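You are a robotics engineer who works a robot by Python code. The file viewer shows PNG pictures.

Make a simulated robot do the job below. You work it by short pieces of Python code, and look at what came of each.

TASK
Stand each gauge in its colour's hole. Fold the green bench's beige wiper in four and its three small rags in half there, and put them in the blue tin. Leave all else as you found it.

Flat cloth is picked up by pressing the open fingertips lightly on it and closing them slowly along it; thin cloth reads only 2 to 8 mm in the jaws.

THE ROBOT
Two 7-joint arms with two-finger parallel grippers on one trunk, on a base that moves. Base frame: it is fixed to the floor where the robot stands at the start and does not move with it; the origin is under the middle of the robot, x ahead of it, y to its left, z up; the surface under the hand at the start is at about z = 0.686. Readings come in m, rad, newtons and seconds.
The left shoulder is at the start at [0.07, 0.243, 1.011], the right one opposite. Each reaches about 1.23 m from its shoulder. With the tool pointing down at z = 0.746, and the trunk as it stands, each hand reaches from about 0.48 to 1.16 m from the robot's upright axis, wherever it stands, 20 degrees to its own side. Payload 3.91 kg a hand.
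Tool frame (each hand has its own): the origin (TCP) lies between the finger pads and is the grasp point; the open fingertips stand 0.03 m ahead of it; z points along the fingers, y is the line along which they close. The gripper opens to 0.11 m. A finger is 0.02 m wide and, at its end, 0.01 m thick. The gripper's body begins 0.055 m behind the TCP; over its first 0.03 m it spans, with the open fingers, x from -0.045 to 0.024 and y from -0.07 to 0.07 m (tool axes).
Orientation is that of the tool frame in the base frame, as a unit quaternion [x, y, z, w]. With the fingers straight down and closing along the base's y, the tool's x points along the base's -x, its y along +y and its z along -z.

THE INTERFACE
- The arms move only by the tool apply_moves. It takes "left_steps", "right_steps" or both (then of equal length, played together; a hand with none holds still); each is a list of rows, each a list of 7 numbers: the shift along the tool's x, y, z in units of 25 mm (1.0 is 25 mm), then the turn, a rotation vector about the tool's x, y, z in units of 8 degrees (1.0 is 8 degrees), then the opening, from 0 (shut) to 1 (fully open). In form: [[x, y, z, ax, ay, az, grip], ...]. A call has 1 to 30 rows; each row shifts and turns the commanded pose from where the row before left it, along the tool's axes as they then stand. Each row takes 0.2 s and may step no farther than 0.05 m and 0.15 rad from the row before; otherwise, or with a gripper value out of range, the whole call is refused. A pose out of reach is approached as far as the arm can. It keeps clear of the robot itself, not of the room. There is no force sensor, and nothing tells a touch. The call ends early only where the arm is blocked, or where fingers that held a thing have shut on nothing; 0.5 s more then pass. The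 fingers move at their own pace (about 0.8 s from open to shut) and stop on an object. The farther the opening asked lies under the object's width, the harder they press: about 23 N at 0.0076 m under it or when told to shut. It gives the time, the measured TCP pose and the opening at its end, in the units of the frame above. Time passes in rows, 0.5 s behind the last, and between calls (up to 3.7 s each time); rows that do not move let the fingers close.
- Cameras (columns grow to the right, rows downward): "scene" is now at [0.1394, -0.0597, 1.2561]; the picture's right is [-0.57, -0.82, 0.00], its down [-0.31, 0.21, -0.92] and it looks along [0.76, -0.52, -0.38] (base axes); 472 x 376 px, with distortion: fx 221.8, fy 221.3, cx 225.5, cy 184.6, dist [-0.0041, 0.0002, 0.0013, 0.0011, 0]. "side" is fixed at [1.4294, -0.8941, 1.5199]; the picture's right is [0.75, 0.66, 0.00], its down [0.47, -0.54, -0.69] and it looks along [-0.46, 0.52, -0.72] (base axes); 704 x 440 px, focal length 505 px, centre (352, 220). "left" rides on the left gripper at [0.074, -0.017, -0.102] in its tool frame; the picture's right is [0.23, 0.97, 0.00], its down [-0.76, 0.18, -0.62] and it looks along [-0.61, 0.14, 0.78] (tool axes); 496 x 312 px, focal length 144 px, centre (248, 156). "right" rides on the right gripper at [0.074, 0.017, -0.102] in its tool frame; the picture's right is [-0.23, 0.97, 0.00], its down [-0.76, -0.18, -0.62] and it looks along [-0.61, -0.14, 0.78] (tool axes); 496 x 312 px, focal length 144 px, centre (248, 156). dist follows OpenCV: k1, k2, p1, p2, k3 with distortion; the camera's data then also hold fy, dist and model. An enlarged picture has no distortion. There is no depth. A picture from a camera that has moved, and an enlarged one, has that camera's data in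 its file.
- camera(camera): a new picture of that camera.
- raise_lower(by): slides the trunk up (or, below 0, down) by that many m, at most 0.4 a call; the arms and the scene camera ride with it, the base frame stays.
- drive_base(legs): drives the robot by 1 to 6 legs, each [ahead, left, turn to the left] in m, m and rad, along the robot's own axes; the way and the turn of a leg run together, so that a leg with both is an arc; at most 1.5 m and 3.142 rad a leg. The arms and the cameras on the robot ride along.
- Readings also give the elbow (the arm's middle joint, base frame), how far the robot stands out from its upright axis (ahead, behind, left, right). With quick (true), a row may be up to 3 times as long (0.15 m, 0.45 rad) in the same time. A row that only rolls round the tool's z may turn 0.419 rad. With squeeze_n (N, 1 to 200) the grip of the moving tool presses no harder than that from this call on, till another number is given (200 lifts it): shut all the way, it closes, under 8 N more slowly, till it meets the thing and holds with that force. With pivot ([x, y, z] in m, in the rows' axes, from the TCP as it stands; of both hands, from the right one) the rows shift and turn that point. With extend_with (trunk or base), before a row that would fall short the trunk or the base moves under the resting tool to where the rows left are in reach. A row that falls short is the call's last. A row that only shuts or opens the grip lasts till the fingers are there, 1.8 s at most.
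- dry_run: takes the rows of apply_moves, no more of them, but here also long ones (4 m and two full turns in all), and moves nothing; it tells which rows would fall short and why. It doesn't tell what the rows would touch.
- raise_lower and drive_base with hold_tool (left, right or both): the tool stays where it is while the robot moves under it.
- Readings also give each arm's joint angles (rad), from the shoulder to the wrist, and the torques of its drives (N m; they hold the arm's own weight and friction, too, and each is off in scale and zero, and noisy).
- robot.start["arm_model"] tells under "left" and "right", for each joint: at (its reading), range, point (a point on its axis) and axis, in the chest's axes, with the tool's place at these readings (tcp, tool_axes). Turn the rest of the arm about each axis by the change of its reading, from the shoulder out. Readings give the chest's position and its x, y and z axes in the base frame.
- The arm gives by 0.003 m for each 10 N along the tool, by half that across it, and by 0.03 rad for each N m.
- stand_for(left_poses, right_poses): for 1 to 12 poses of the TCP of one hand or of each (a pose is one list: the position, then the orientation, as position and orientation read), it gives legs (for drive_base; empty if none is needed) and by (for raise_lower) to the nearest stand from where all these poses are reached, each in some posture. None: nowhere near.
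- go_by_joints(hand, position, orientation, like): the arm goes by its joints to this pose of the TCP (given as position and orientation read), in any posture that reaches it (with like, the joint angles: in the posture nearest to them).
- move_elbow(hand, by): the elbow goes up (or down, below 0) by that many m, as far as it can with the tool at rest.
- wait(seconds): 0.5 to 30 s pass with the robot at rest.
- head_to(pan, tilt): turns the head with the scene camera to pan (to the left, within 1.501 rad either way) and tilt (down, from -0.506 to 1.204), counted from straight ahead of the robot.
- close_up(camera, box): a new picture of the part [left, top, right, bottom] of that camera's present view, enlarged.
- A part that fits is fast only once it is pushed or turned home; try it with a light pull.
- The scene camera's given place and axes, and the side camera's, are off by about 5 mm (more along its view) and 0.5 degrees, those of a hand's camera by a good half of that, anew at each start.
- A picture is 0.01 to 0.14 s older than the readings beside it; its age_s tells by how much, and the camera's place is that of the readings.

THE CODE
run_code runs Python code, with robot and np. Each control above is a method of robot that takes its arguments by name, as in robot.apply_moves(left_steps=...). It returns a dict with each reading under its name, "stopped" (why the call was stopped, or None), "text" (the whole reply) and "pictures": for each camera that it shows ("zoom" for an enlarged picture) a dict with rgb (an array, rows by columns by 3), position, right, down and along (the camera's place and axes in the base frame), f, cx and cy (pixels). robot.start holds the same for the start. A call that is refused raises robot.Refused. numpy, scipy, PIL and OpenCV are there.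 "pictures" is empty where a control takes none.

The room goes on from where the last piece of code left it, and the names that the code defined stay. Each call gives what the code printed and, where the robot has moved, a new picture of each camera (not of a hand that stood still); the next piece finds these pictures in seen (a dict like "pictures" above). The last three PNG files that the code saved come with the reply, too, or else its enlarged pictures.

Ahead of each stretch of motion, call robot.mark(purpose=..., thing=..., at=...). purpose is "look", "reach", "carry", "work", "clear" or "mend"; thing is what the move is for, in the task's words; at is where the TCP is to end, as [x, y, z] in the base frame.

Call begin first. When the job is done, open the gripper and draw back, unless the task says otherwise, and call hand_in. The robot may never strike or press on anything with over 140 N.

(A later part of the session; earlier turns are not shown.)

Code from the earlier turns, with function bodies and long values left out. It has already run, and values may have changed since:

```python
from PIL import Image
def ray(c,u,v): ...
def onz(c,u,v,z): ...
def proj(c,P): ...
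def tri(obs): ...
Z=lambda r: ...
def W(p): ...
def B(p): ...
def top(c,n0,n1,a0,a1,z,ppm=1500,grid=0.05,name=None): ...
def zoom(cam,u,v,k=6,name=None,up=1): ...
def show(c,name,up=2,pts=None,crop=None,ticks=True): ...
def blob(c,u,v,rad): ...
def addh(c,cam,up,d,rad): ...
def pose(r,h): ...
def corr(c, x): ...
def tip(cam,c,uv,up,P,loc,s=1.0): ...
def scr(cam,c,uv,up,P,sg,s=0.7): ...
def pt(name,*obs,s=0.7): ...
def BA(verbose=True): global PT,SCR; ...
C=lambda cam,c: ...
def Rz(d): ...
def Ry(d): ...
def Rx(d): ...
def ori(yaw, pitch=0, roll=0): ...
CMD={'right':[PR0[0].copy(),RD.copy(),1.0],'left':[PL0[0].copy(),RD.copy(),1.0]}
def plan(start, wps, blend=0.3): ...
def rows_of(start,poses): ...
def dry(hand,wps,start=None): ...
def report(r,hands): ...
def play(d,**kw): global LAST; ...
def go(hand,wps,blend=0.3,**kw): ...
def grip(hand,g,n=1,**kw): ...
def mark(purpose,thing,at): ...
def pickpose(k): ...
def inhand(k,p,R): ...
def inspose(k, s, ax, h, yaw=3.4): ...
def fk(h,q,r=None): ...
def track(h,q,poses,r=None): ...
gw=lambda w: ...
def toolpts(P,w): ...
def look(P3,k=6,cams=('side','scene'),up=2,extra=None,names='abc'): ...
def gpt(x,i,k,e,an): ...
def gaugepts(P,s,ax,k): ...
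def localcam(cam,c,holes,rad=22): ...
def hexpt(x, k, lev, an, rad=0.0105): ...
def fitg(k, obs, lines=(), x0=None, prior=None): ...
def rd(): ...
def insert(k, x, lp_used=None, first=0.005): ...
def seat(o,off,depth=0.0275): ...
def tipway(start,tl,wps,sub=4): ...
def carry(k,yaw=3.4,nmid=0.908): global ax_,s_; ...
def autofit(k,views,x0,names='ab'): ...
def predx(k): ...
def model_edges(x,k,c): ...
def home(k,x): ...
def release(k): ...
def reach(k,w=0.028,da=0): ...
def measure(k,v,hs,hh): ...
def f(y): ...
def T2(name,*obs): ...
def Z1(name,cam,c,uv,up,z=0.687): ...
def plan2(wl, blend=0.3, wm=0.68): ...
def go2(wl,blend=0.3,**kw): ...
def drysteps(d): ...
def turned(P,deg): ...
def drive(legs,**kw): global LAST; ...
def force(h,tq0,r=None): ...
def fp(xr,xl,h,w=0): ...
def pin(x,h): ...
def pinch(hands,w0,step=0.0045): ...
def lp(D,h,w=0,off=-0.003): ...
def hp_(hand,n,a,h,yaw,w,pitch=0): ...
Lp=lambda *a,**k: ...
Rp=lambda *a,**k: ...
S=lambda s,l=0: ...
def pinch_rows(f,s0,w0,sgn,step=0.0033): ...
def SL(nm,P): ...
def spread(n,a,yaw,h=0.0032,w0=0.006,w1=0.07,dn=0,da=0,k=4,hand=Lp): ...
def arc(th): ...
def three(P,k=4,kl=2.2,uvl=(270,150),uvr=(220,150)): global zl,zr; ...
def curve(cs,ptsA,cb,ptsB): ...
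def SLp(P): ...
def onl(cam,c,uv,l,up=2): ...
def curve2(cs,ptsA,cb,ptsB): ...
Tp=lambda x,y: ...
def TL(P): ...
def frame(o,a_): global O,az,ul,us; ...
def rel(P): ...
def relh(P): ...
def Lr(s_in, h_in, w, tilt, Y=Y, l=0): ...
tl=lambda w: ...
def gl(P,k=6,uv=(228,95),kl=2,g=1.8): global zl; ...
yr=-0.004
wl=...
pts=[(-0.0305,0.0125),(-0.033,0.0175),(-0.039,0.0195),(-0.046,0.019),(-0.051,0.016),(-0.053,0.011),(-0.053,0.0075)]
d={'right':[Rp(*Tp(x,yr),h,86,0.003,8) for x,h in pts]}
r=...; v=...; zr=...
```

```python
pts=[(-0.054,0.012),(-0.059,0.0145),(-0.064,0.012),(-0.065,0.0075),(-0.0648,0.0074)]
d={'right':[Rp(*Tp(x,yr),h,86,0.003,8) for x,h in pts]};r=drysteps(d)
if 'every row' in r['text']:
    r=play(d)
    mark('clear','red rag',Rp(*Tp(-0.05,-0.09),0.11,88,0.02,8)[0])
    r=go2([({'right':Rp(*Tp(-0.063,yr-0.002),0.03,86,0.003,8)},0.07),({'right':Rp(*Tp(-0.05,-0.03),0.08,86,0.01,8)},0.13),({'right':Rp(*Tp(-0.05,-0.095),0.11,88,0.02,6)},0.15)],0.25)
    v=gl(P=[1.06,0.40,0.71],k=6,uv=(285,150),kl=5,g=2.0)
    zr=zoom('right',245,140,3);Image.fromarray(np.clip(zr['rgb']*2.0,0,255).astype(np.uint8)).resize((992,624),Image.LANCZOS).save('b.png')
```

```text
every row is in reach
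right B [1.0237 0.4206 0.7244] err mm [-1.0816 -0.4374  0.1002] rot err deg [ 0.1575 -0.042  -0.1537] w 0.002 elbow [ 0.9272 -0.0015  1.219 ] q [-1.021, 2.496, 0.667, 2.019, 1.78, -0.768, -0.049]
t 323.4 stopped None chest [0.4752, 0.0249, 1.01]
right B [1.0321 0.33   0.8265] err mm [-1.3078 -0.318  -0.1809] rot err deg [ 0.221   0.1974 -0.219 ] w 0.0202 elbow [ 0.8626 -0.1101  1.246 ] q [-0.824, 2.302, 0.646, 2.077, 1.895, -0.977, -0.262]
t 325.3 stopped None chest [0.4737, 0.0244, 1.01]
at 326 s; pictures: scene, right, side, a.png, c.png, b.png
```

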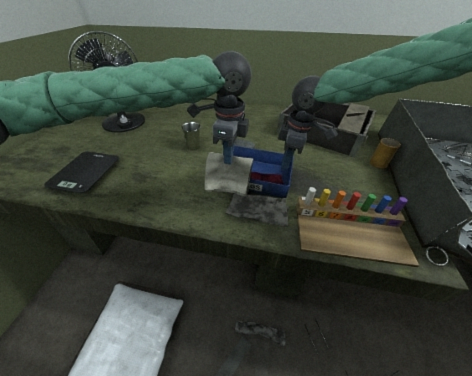

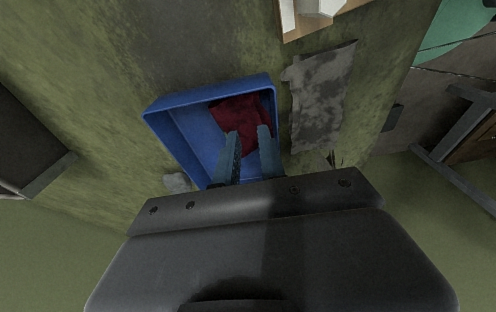

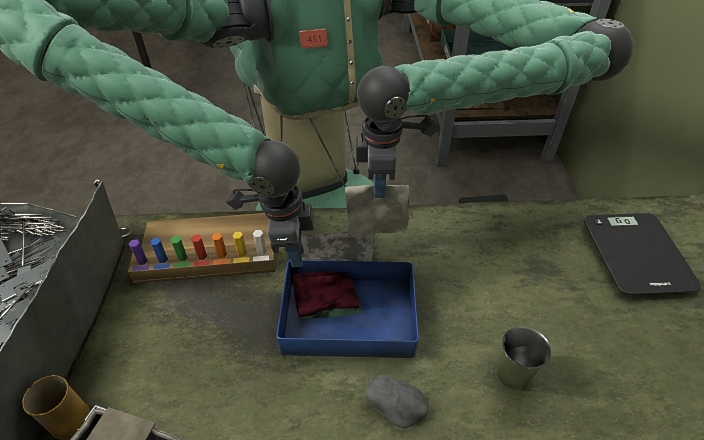

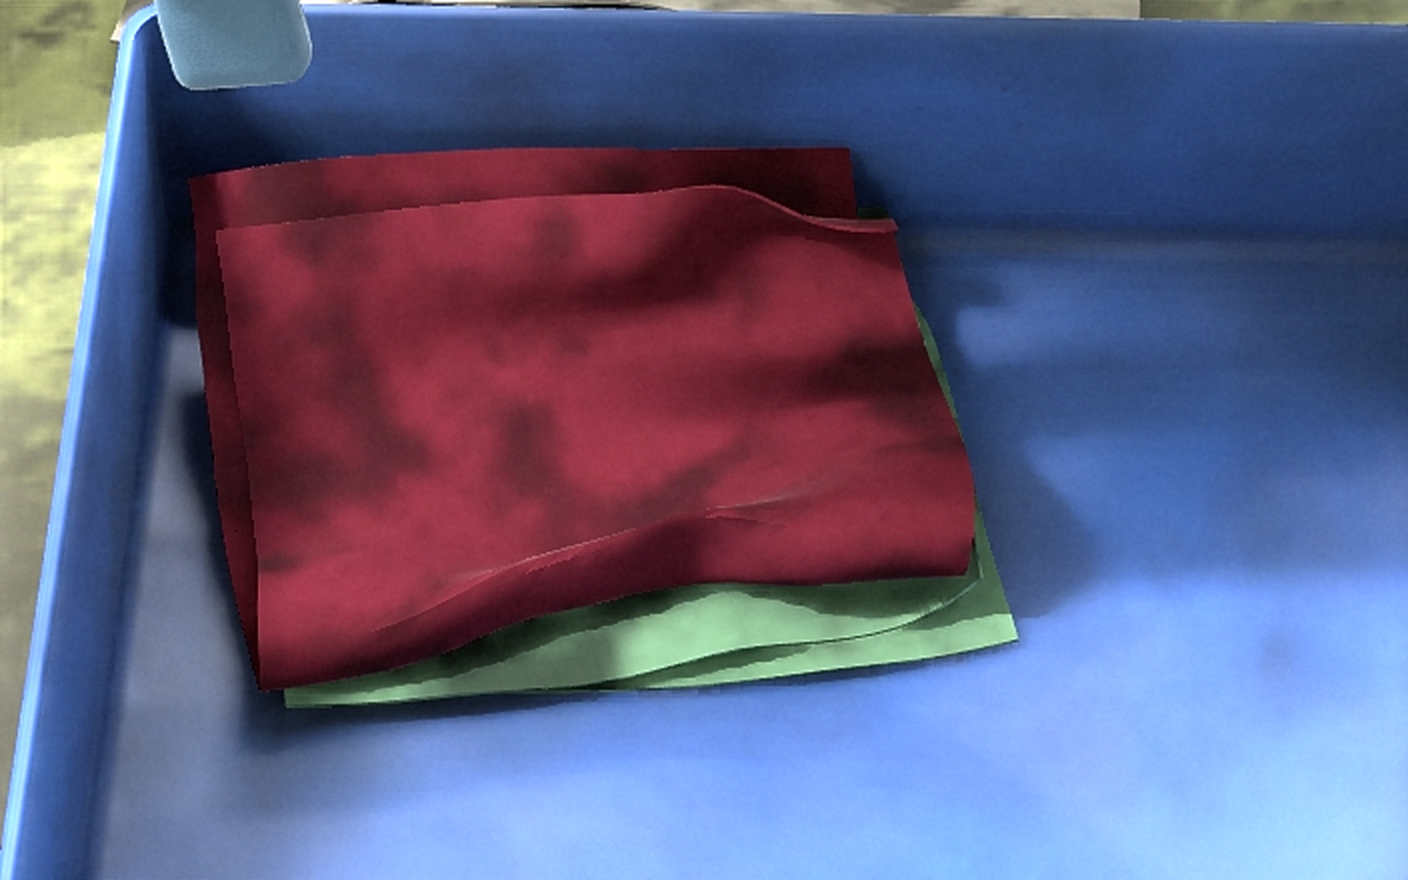

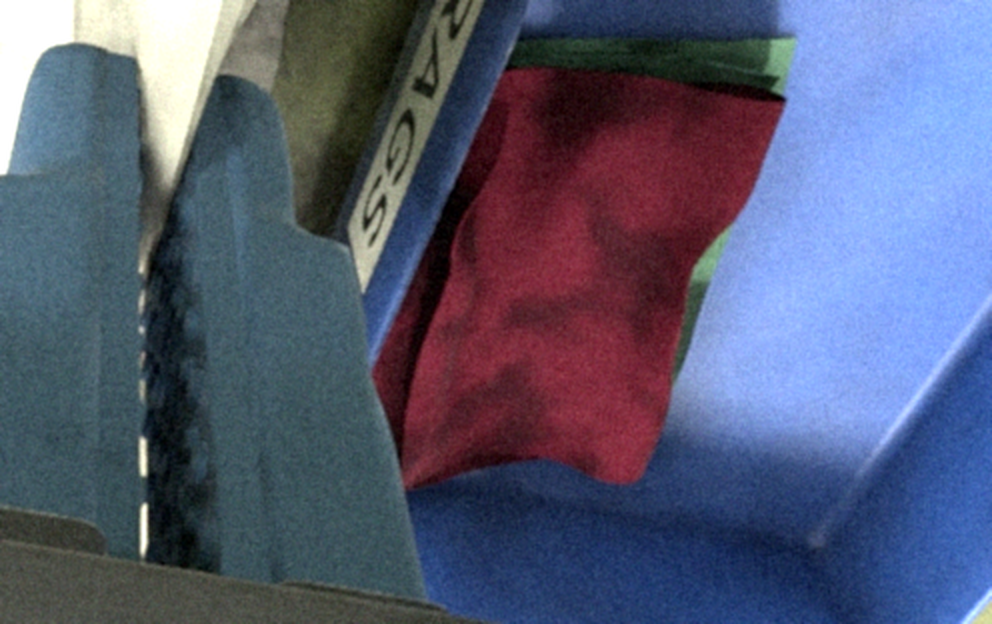

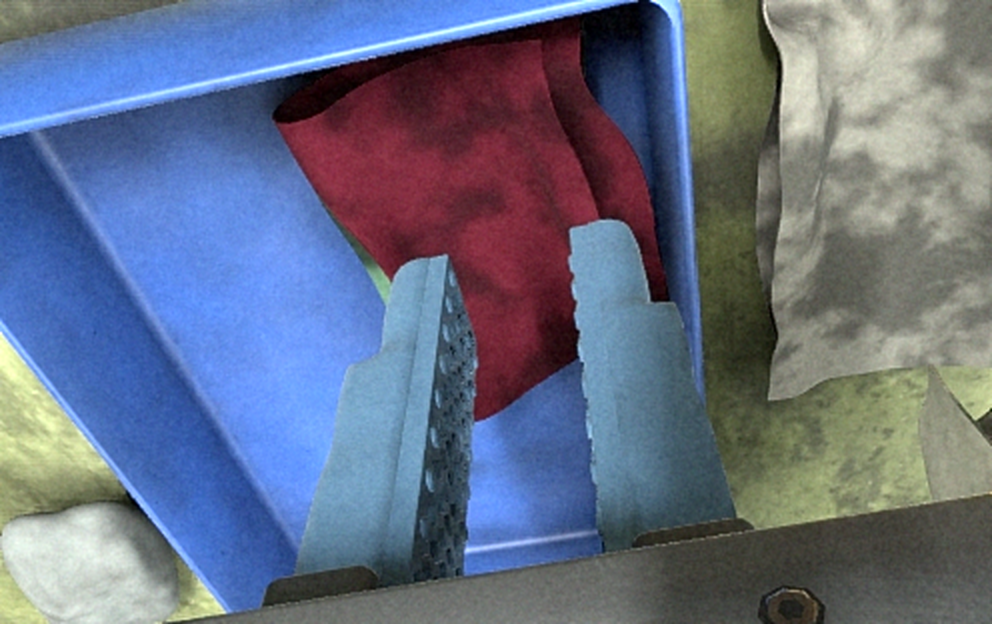

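```python
yT=0.054
mark('carry','beige wiper',Lp(*Tp(0.048,yT),0.012,-94,0)[0])
pts=[(-0.13,0.155,0.1),(-0.09,0.133,0.1),(-0.05,0.11,0.1),(-0.01,0.085,0.09),(0.015,0.066,0.07),(0.034,0.050,0.05)]
d=plan2([({'left':Lp(*Tp(x,yT),h,-94,0)},vm) for x,h,vm in pts],0.3)
r=drysteps(d)
if 'every row' in r['text']:
    r=play(d)
    v=gl(P=[1.07,0.46,0.72],k=3.8,uv=(215,115),kl=1.8,g=1.3)
    zr=zoom('right',245,150,2.5);Image.fromarray(np.clip(zr['rgb']*1.4,0,255).astype(np.uint8)).resize((992,624),Image.LANCZOS).save('b.png')
```

```text
every row is in reach
left B [1.1274 0.4763 0.7639] err mm [-0.2826  0.1305 -0.1   ] rot err deg [ 0.0932  0.2094 -0.1219] w 0.0038 elbow [0.7746 0.8395 0.976 ] q [1.506, 0.161, -1.571, 1.398, 1.503, -1.546, -0.754]
t 329.7 stopped None chest [0.4746, 0.0234, 1.0102]
at 330 s; pictures: scene, left, side, a.png, c.png, b.png
```

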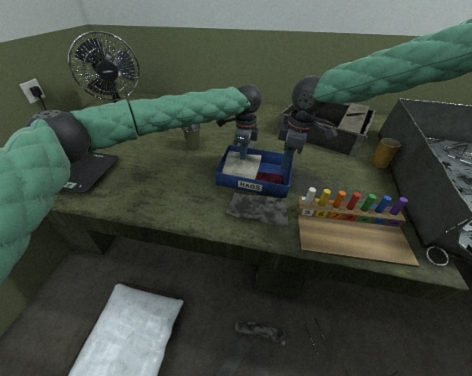

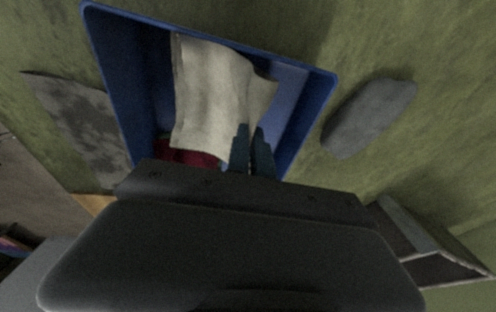

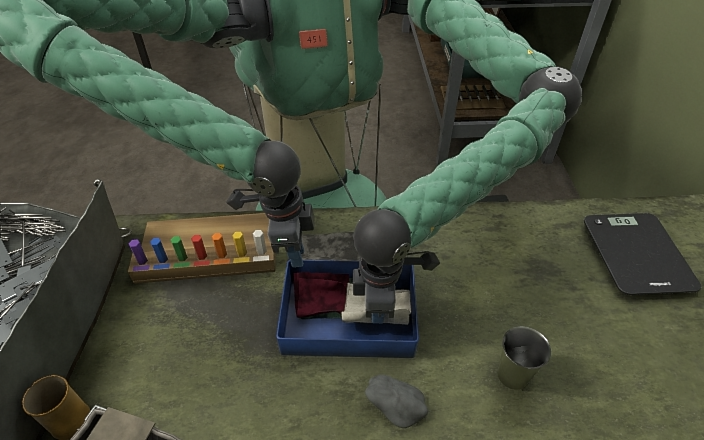

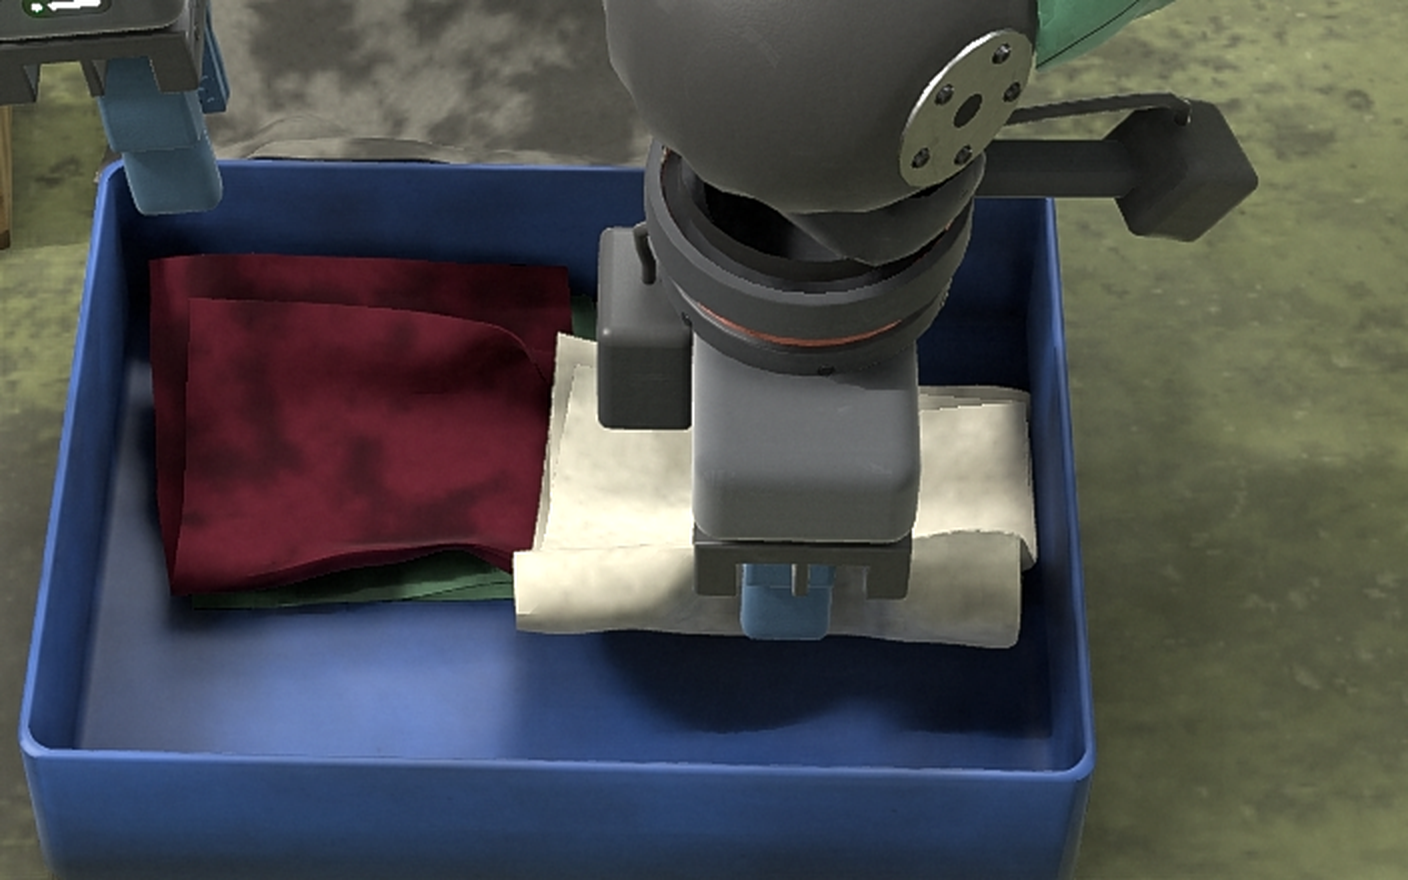

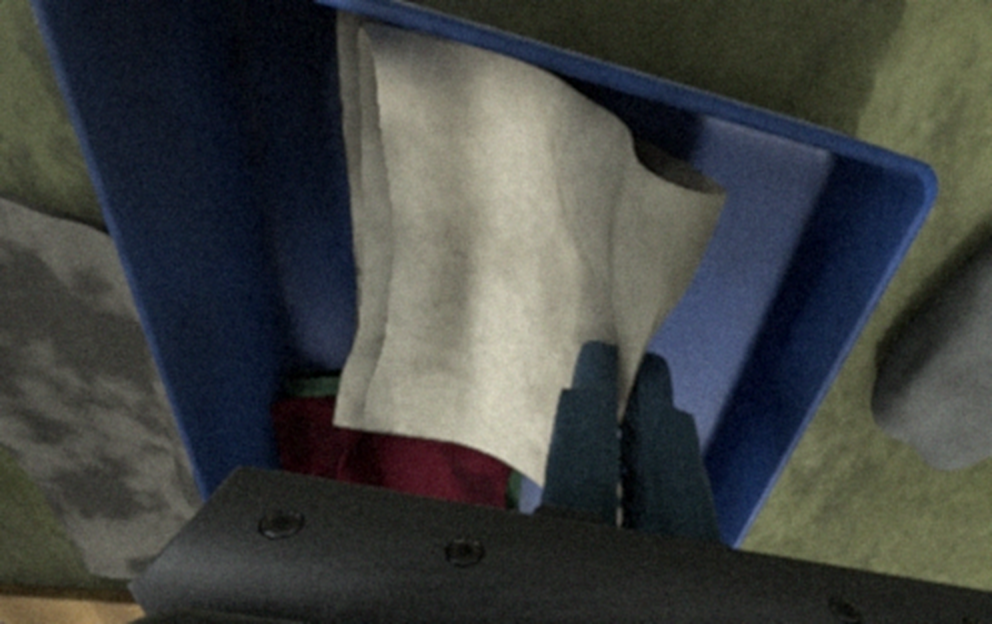

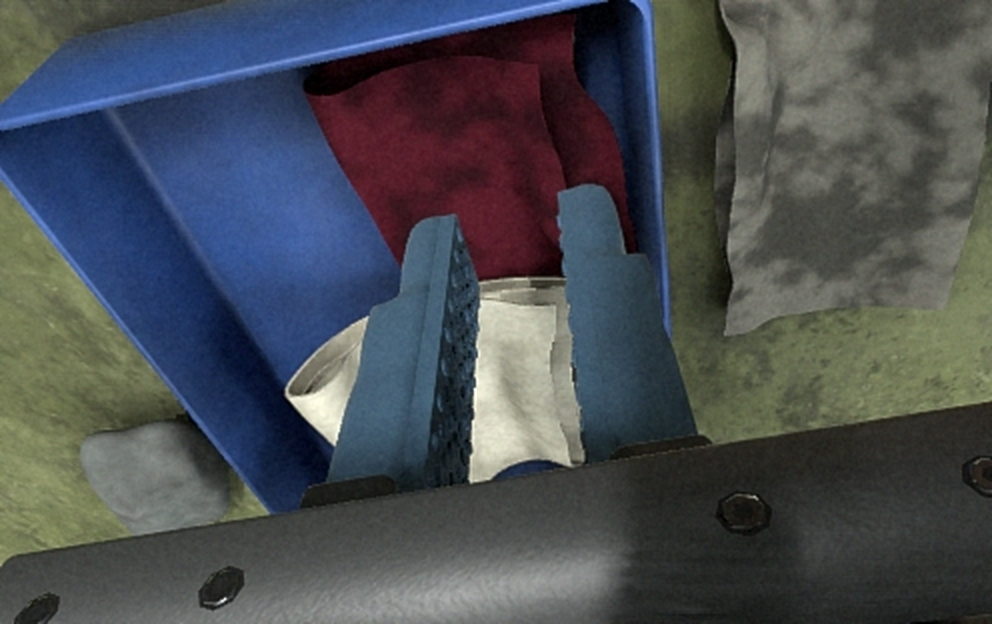

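```python
pts=[(0.041,0.040),(0.046,0.029),(0.049,0.019),(0.050,0.012)]
r=play({'left':[Lp(*Tp(x,yT),h,-94,0) for x,h in pts]})
mark('clear','beige wiper',Lp(*Tp(0.03,yT),0.075,-94,0.02)[0])
r=play({'left':[Lp(*Tp(0.0515,yT),0.0122,-94,0.011),Lp(*Tp(0.053,yT),0.013,-94,0.022),Lp(*Tp(0.053,yT),0.025,-94,0.022),Lp(*Tp(0.052,yT),0.045,-94,0.022),Lp(*Tp(0.048,yT),0.065,-94,0.022),Lp(*Tp(0.035,yT),0.078,-94,0.022)]})
v=gl(P=[1.08,0.44,0.72],k=3.8,uv=(225,115),kl=1.8,g=1.3)
```

```text
left B [1.1433 0.475  0.7304] err mm [-0.3797 -0.0323  4.4   ] rot err deg [ 0.1513  0.0581 -0.1219] w 0.004 elbow [0.7798 0.8262 0.962 ] q [1.484, 0.134, -1.599, 1.333, 1.489, -1.508, -0.787]
t 330.8 stopped None chest [0.4741, 0.0238, 1.0092]
left B [1.1276 0.4758 0.7927] err mm [-1.1289 -0.3628  0.7   ] rot err deg [ 0.1513  0.0581 -0.1219] w 0.0221 elbow [0.776  0.8396 0.9941] q [1.543, 0.161, -1.566, 1.401, 1.534, -1.566, -0.75]
t 332.5 stopped None chest [0.4744, 0.0237, 1.0085]
at 332 s; pictures: scene, left, side, a.png, b.png, c.png
```

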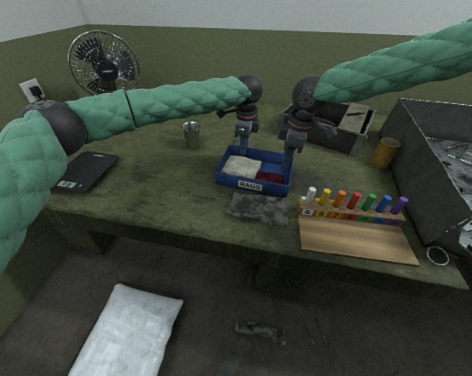

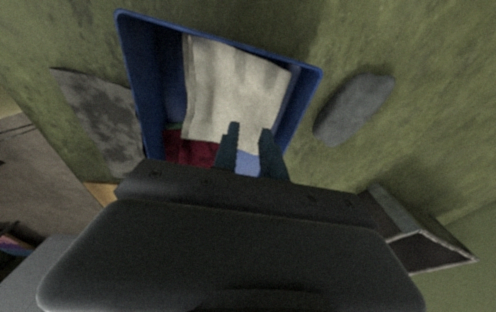

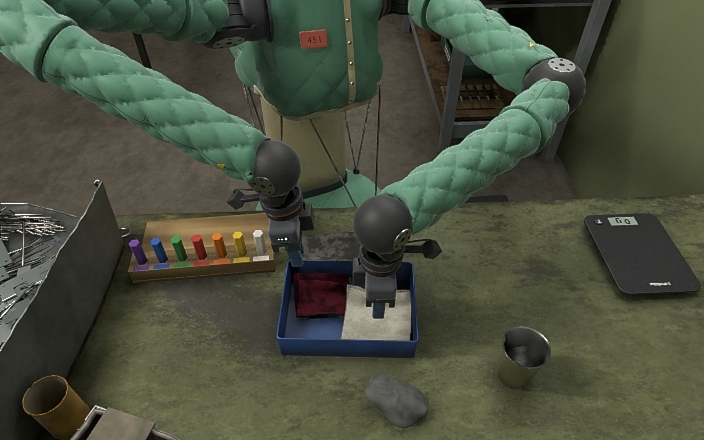

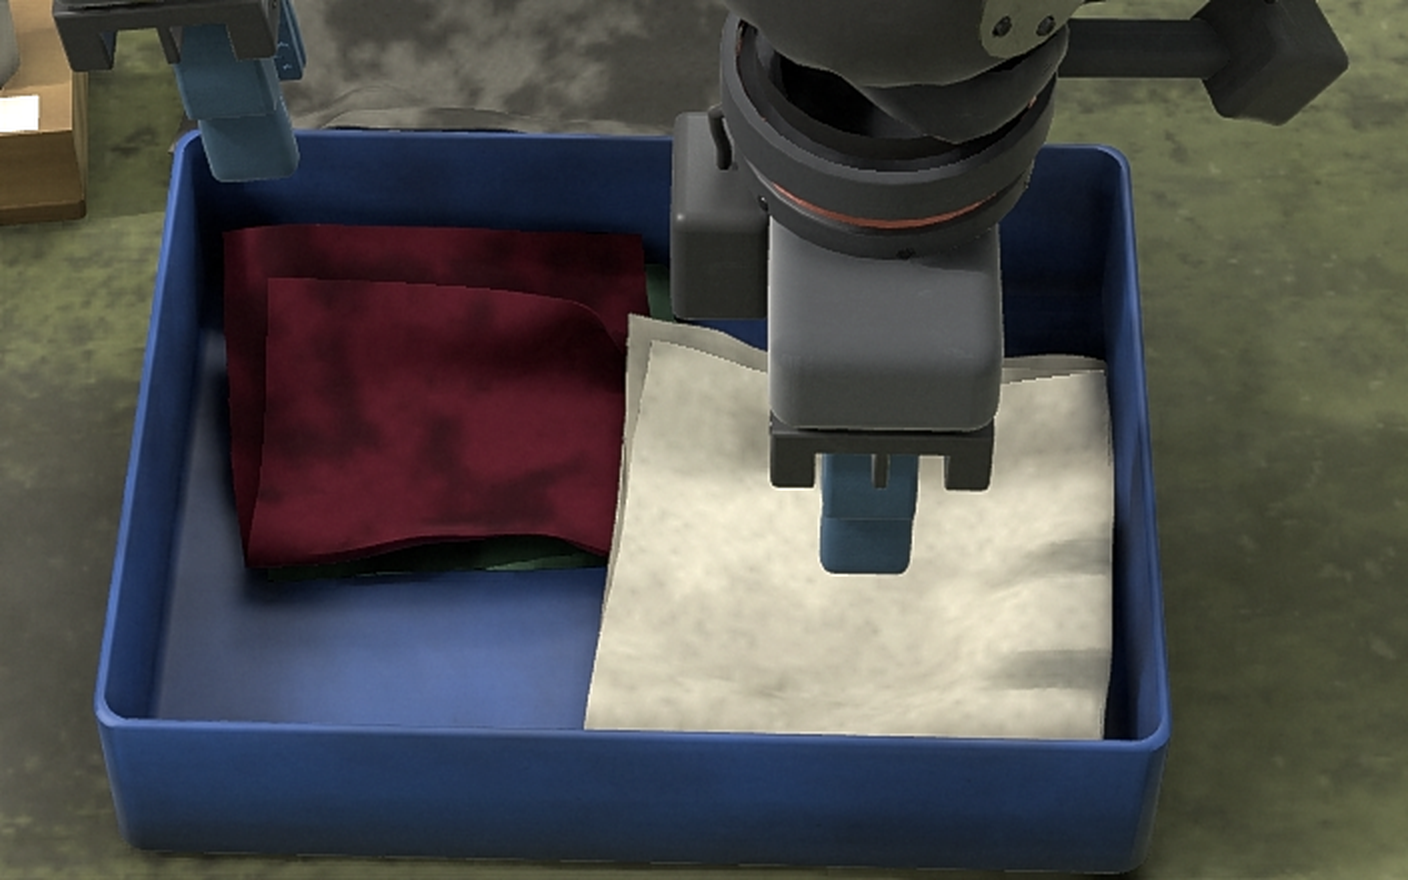

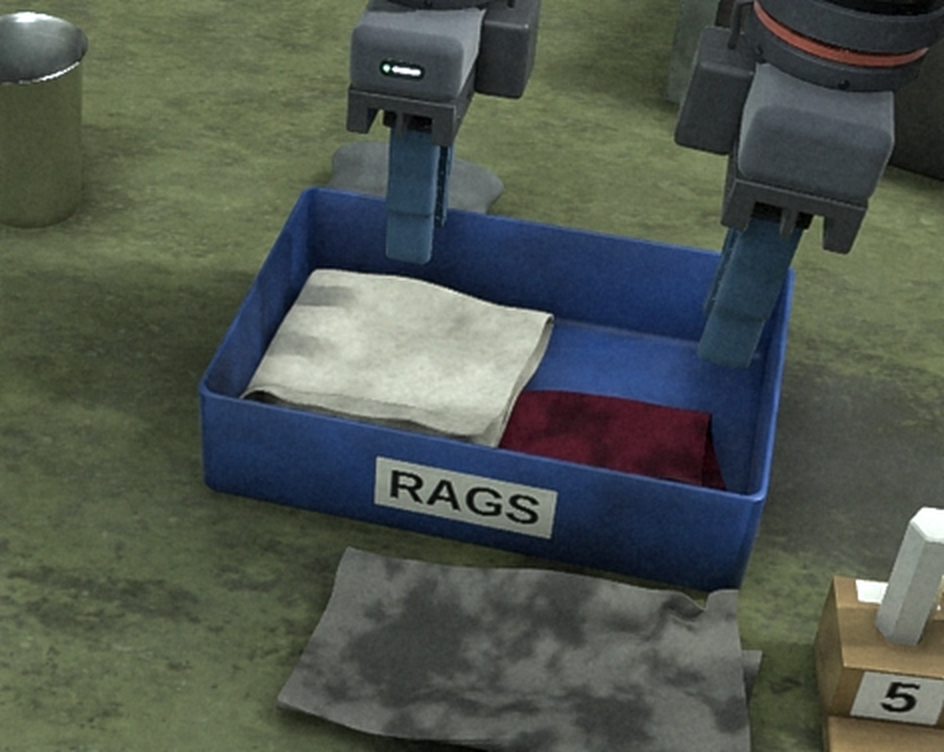

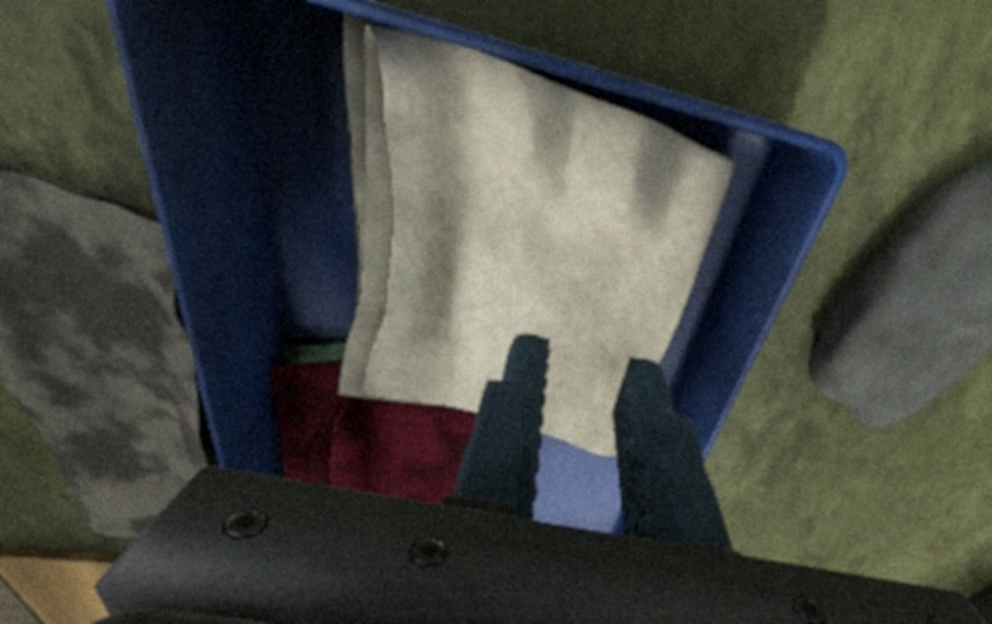

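```python
v=look(W([1.045,0.385,0.71]),k=7,cams=('side',))
Image.fromarray(np.clip(v['side']['rgb']*2.4,0,255).astype(np.uint8)).resize((1408,880),Image.LANCZOS).save('a.png')
zr=zoom('right',242,125,4);Image.fromarray(np.clip(zr['rgb']*2.2,0,255).astype(np.uint8)).resize((992,624),Image.LANCZOS).save('b.png')
zl=zoom('left',195,145,5);Image.fromarray(np.clip(zl['rgb']*2.6,0,255).astype(np.uint8)).resize((992,624),Image.LANCZOS).save('c.png')
```

```text
at 332 s; pictures: a.png, b.png, c.png
```

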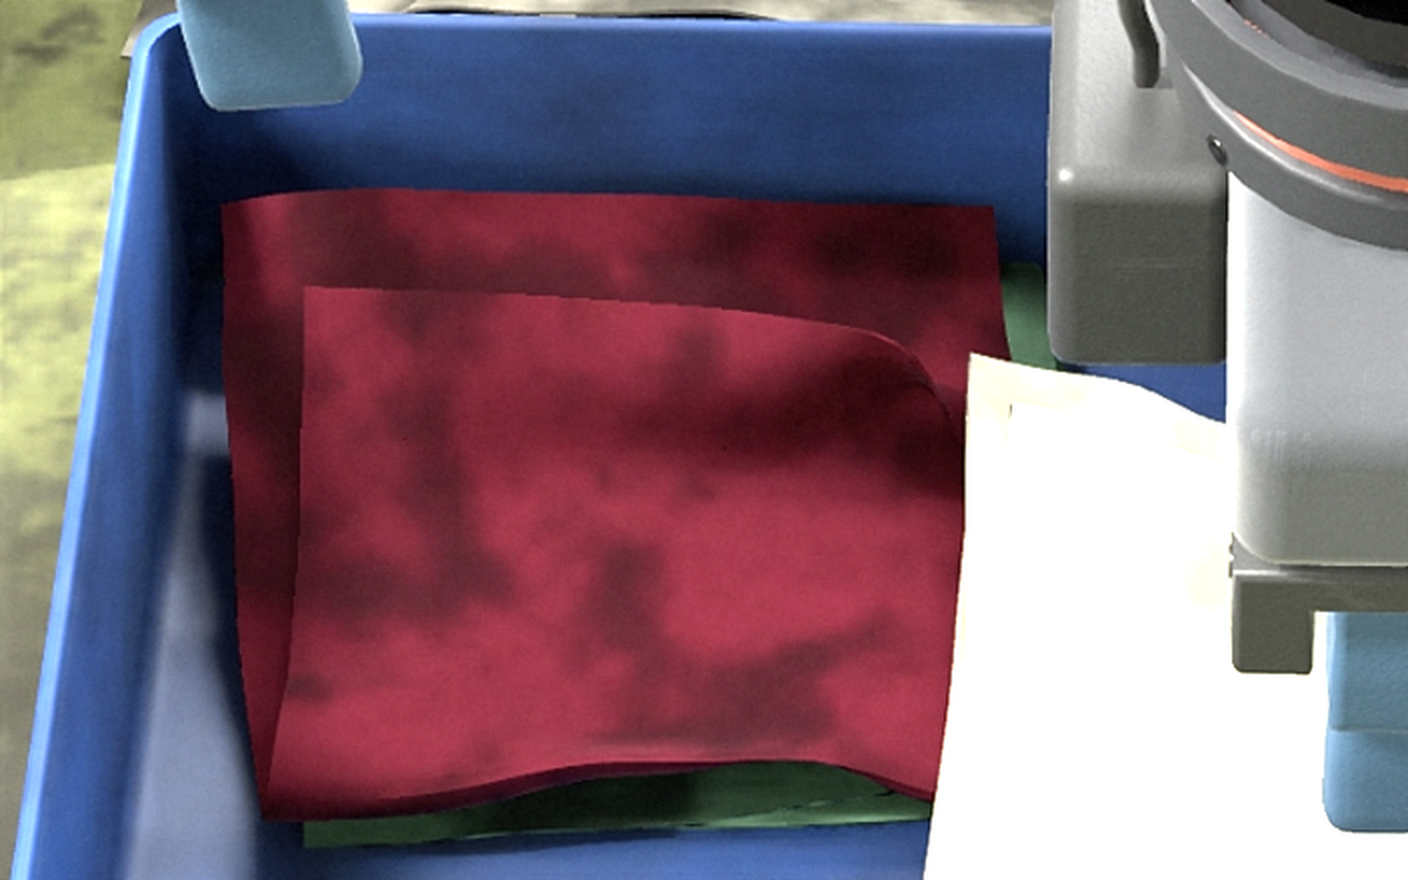

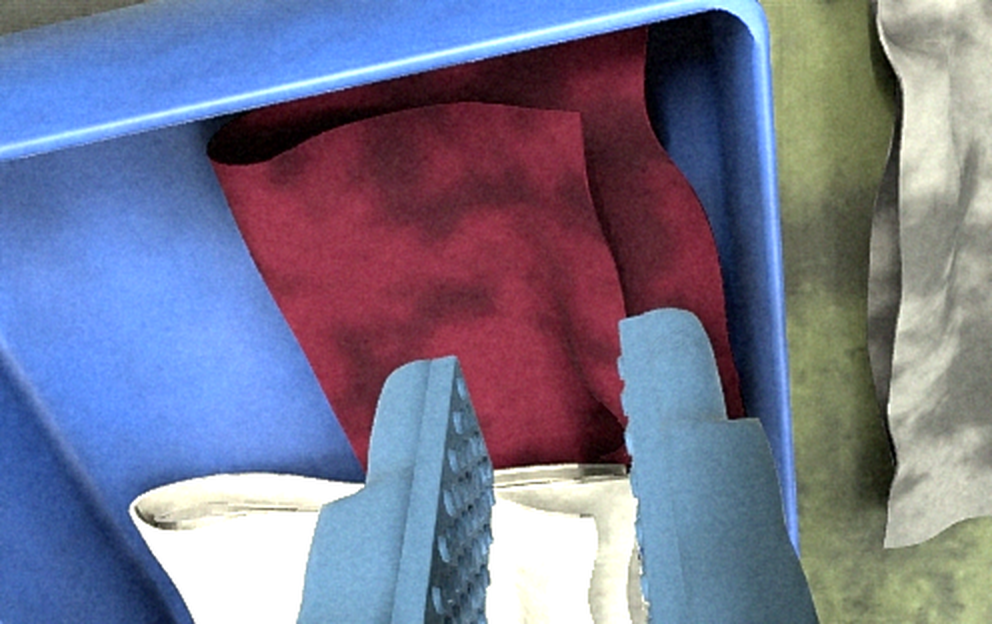

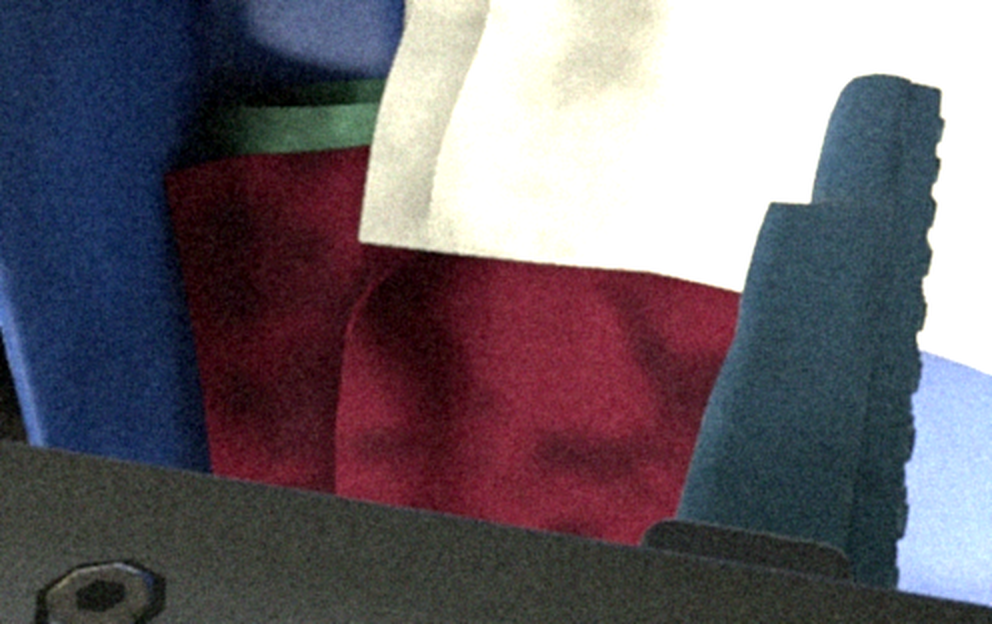

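```python
v=look(W([1.0,0.41,0.70]),k=3.2,cams=('side','scene'),names='ab')
c=robot.camera(camera='left')['pictures']['left']
Image.fromarray(np.clip(c['rgb']*1.6,0,255).astype(np.uint8)).resize((1488,936),Image.LANCZOS).save('c.png')
print({h:(B(CMD[h][0]),CMD[h][2]) for h in CMD})
```

```text
{'right': (array([1.0334, 0.3303, 0.8267]), 0.18181818181818182), 'left': (array([1.1287, 0.4761, 0.792 ]), 0.19999999999999998)}
at 332 s; pictures: a.png, b.png, c.png
```

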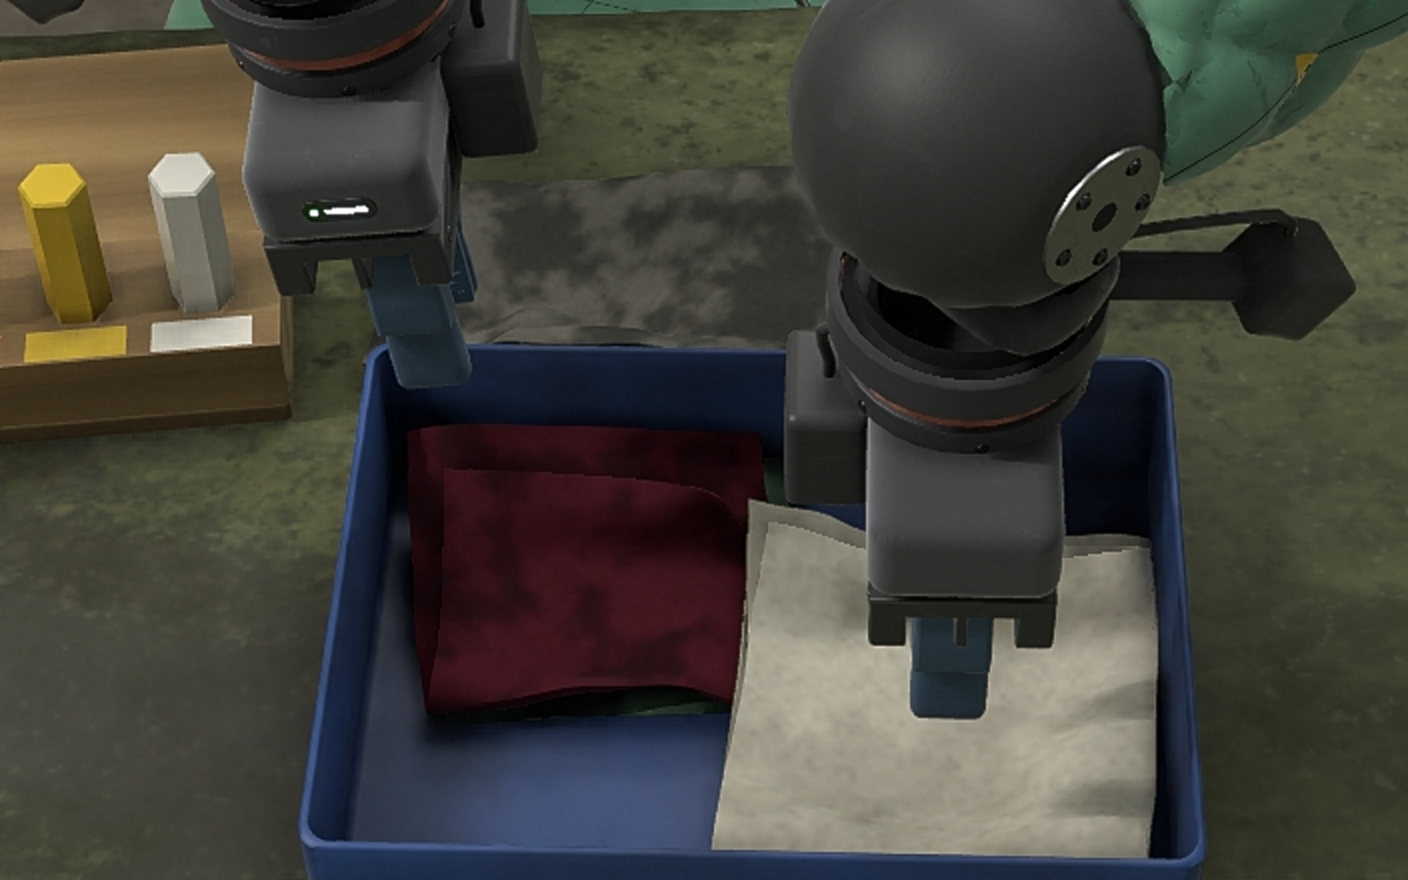

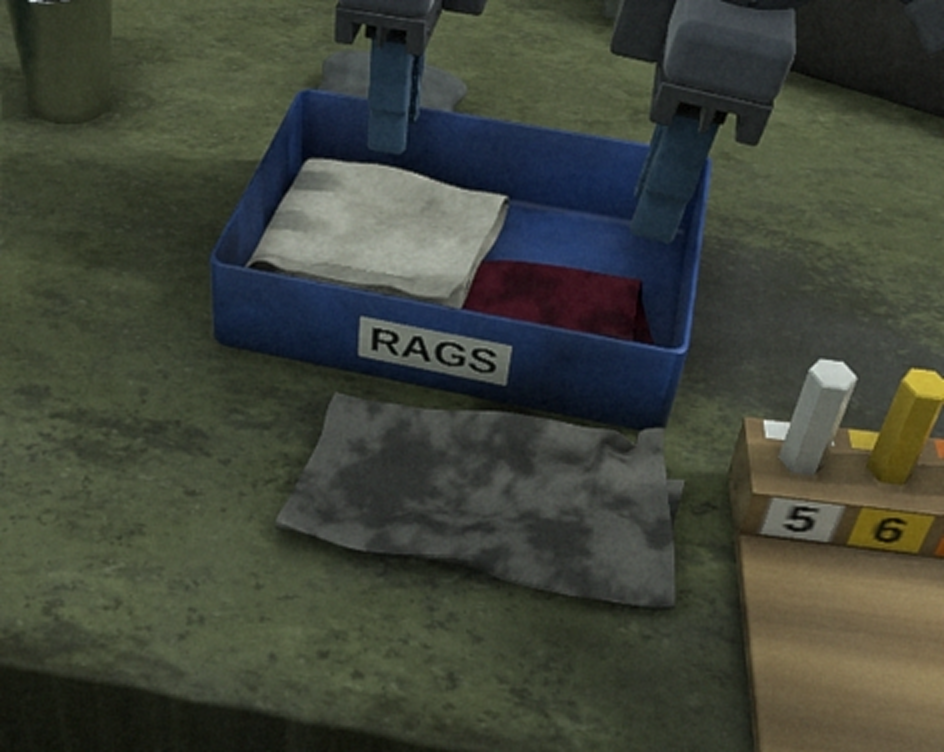

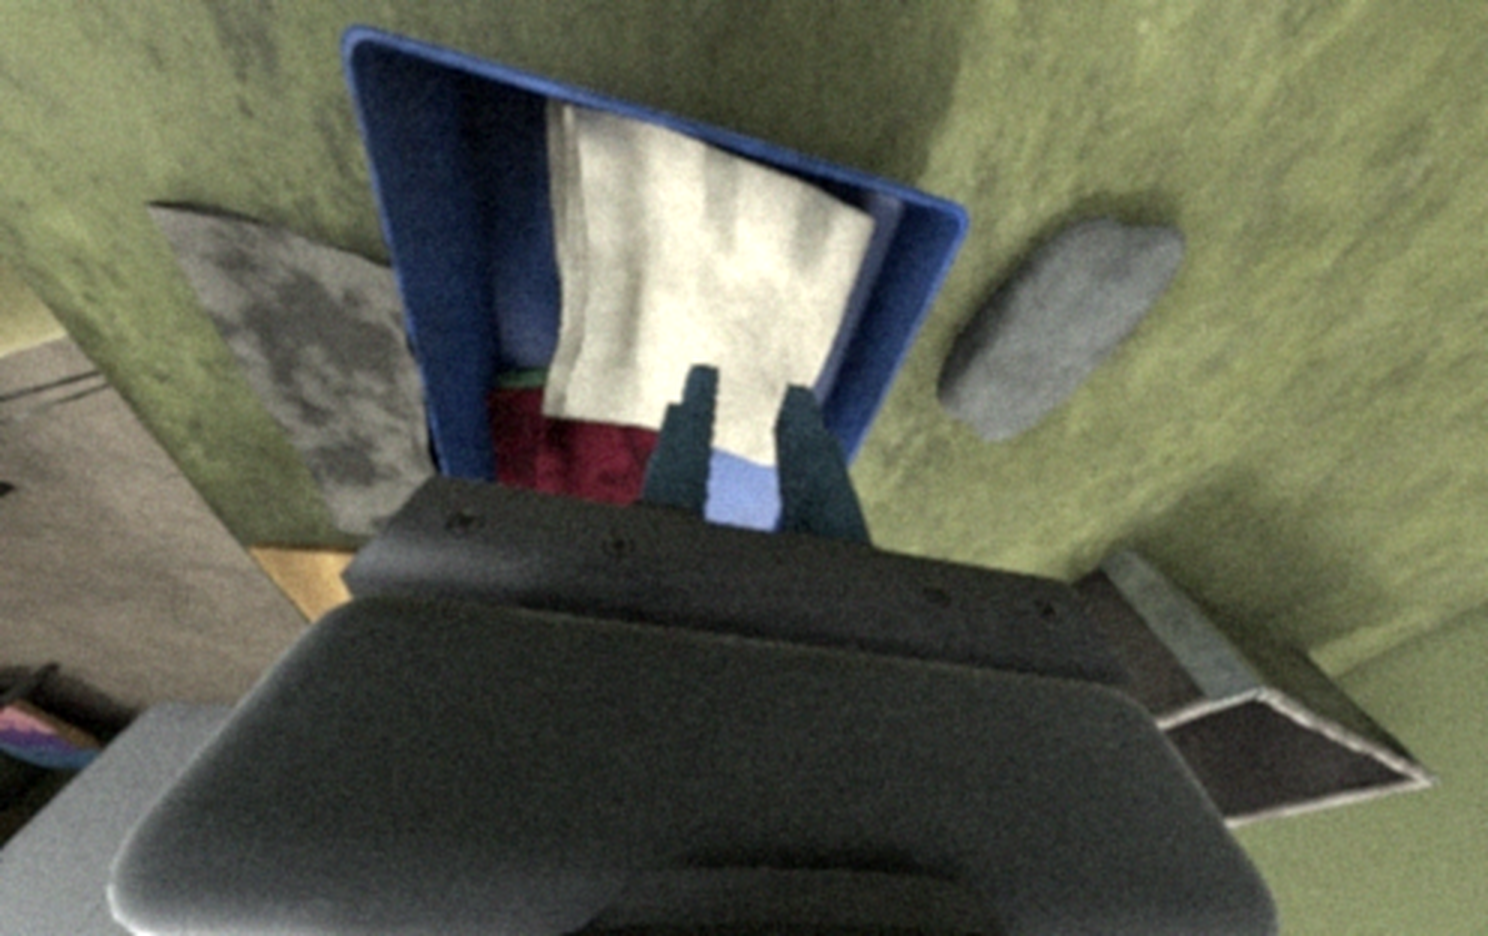

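```python
cs=look(W([*Tp(-0.04,-0.05),0.71]),k=7,cams=('side',),names='a')['side']
Image.fromarray(np.clip(cs['rgb']*2.2,0,255).astype(np.uint8)).resize((1408,880),Image.LANCZOS).save('a.png')
zr=zoom('right',220,150,2)
Image.fromarray(np.clip(zr['rgb']*2.2,0,255).astype(np.uint8)).resize((1488,936),Image.LANCZOS).save('b.png')
im=top(C('side',cs),0.98,1.13,0.29,0.47,0.708,ppm=6000,grid=0.02)
Image.fromarray(np.clip(im*2.0,0,255).astype(np.uint8)).save('c.png')
```

```text
at 332 s; pictures: a.png, b.png, c.png
```

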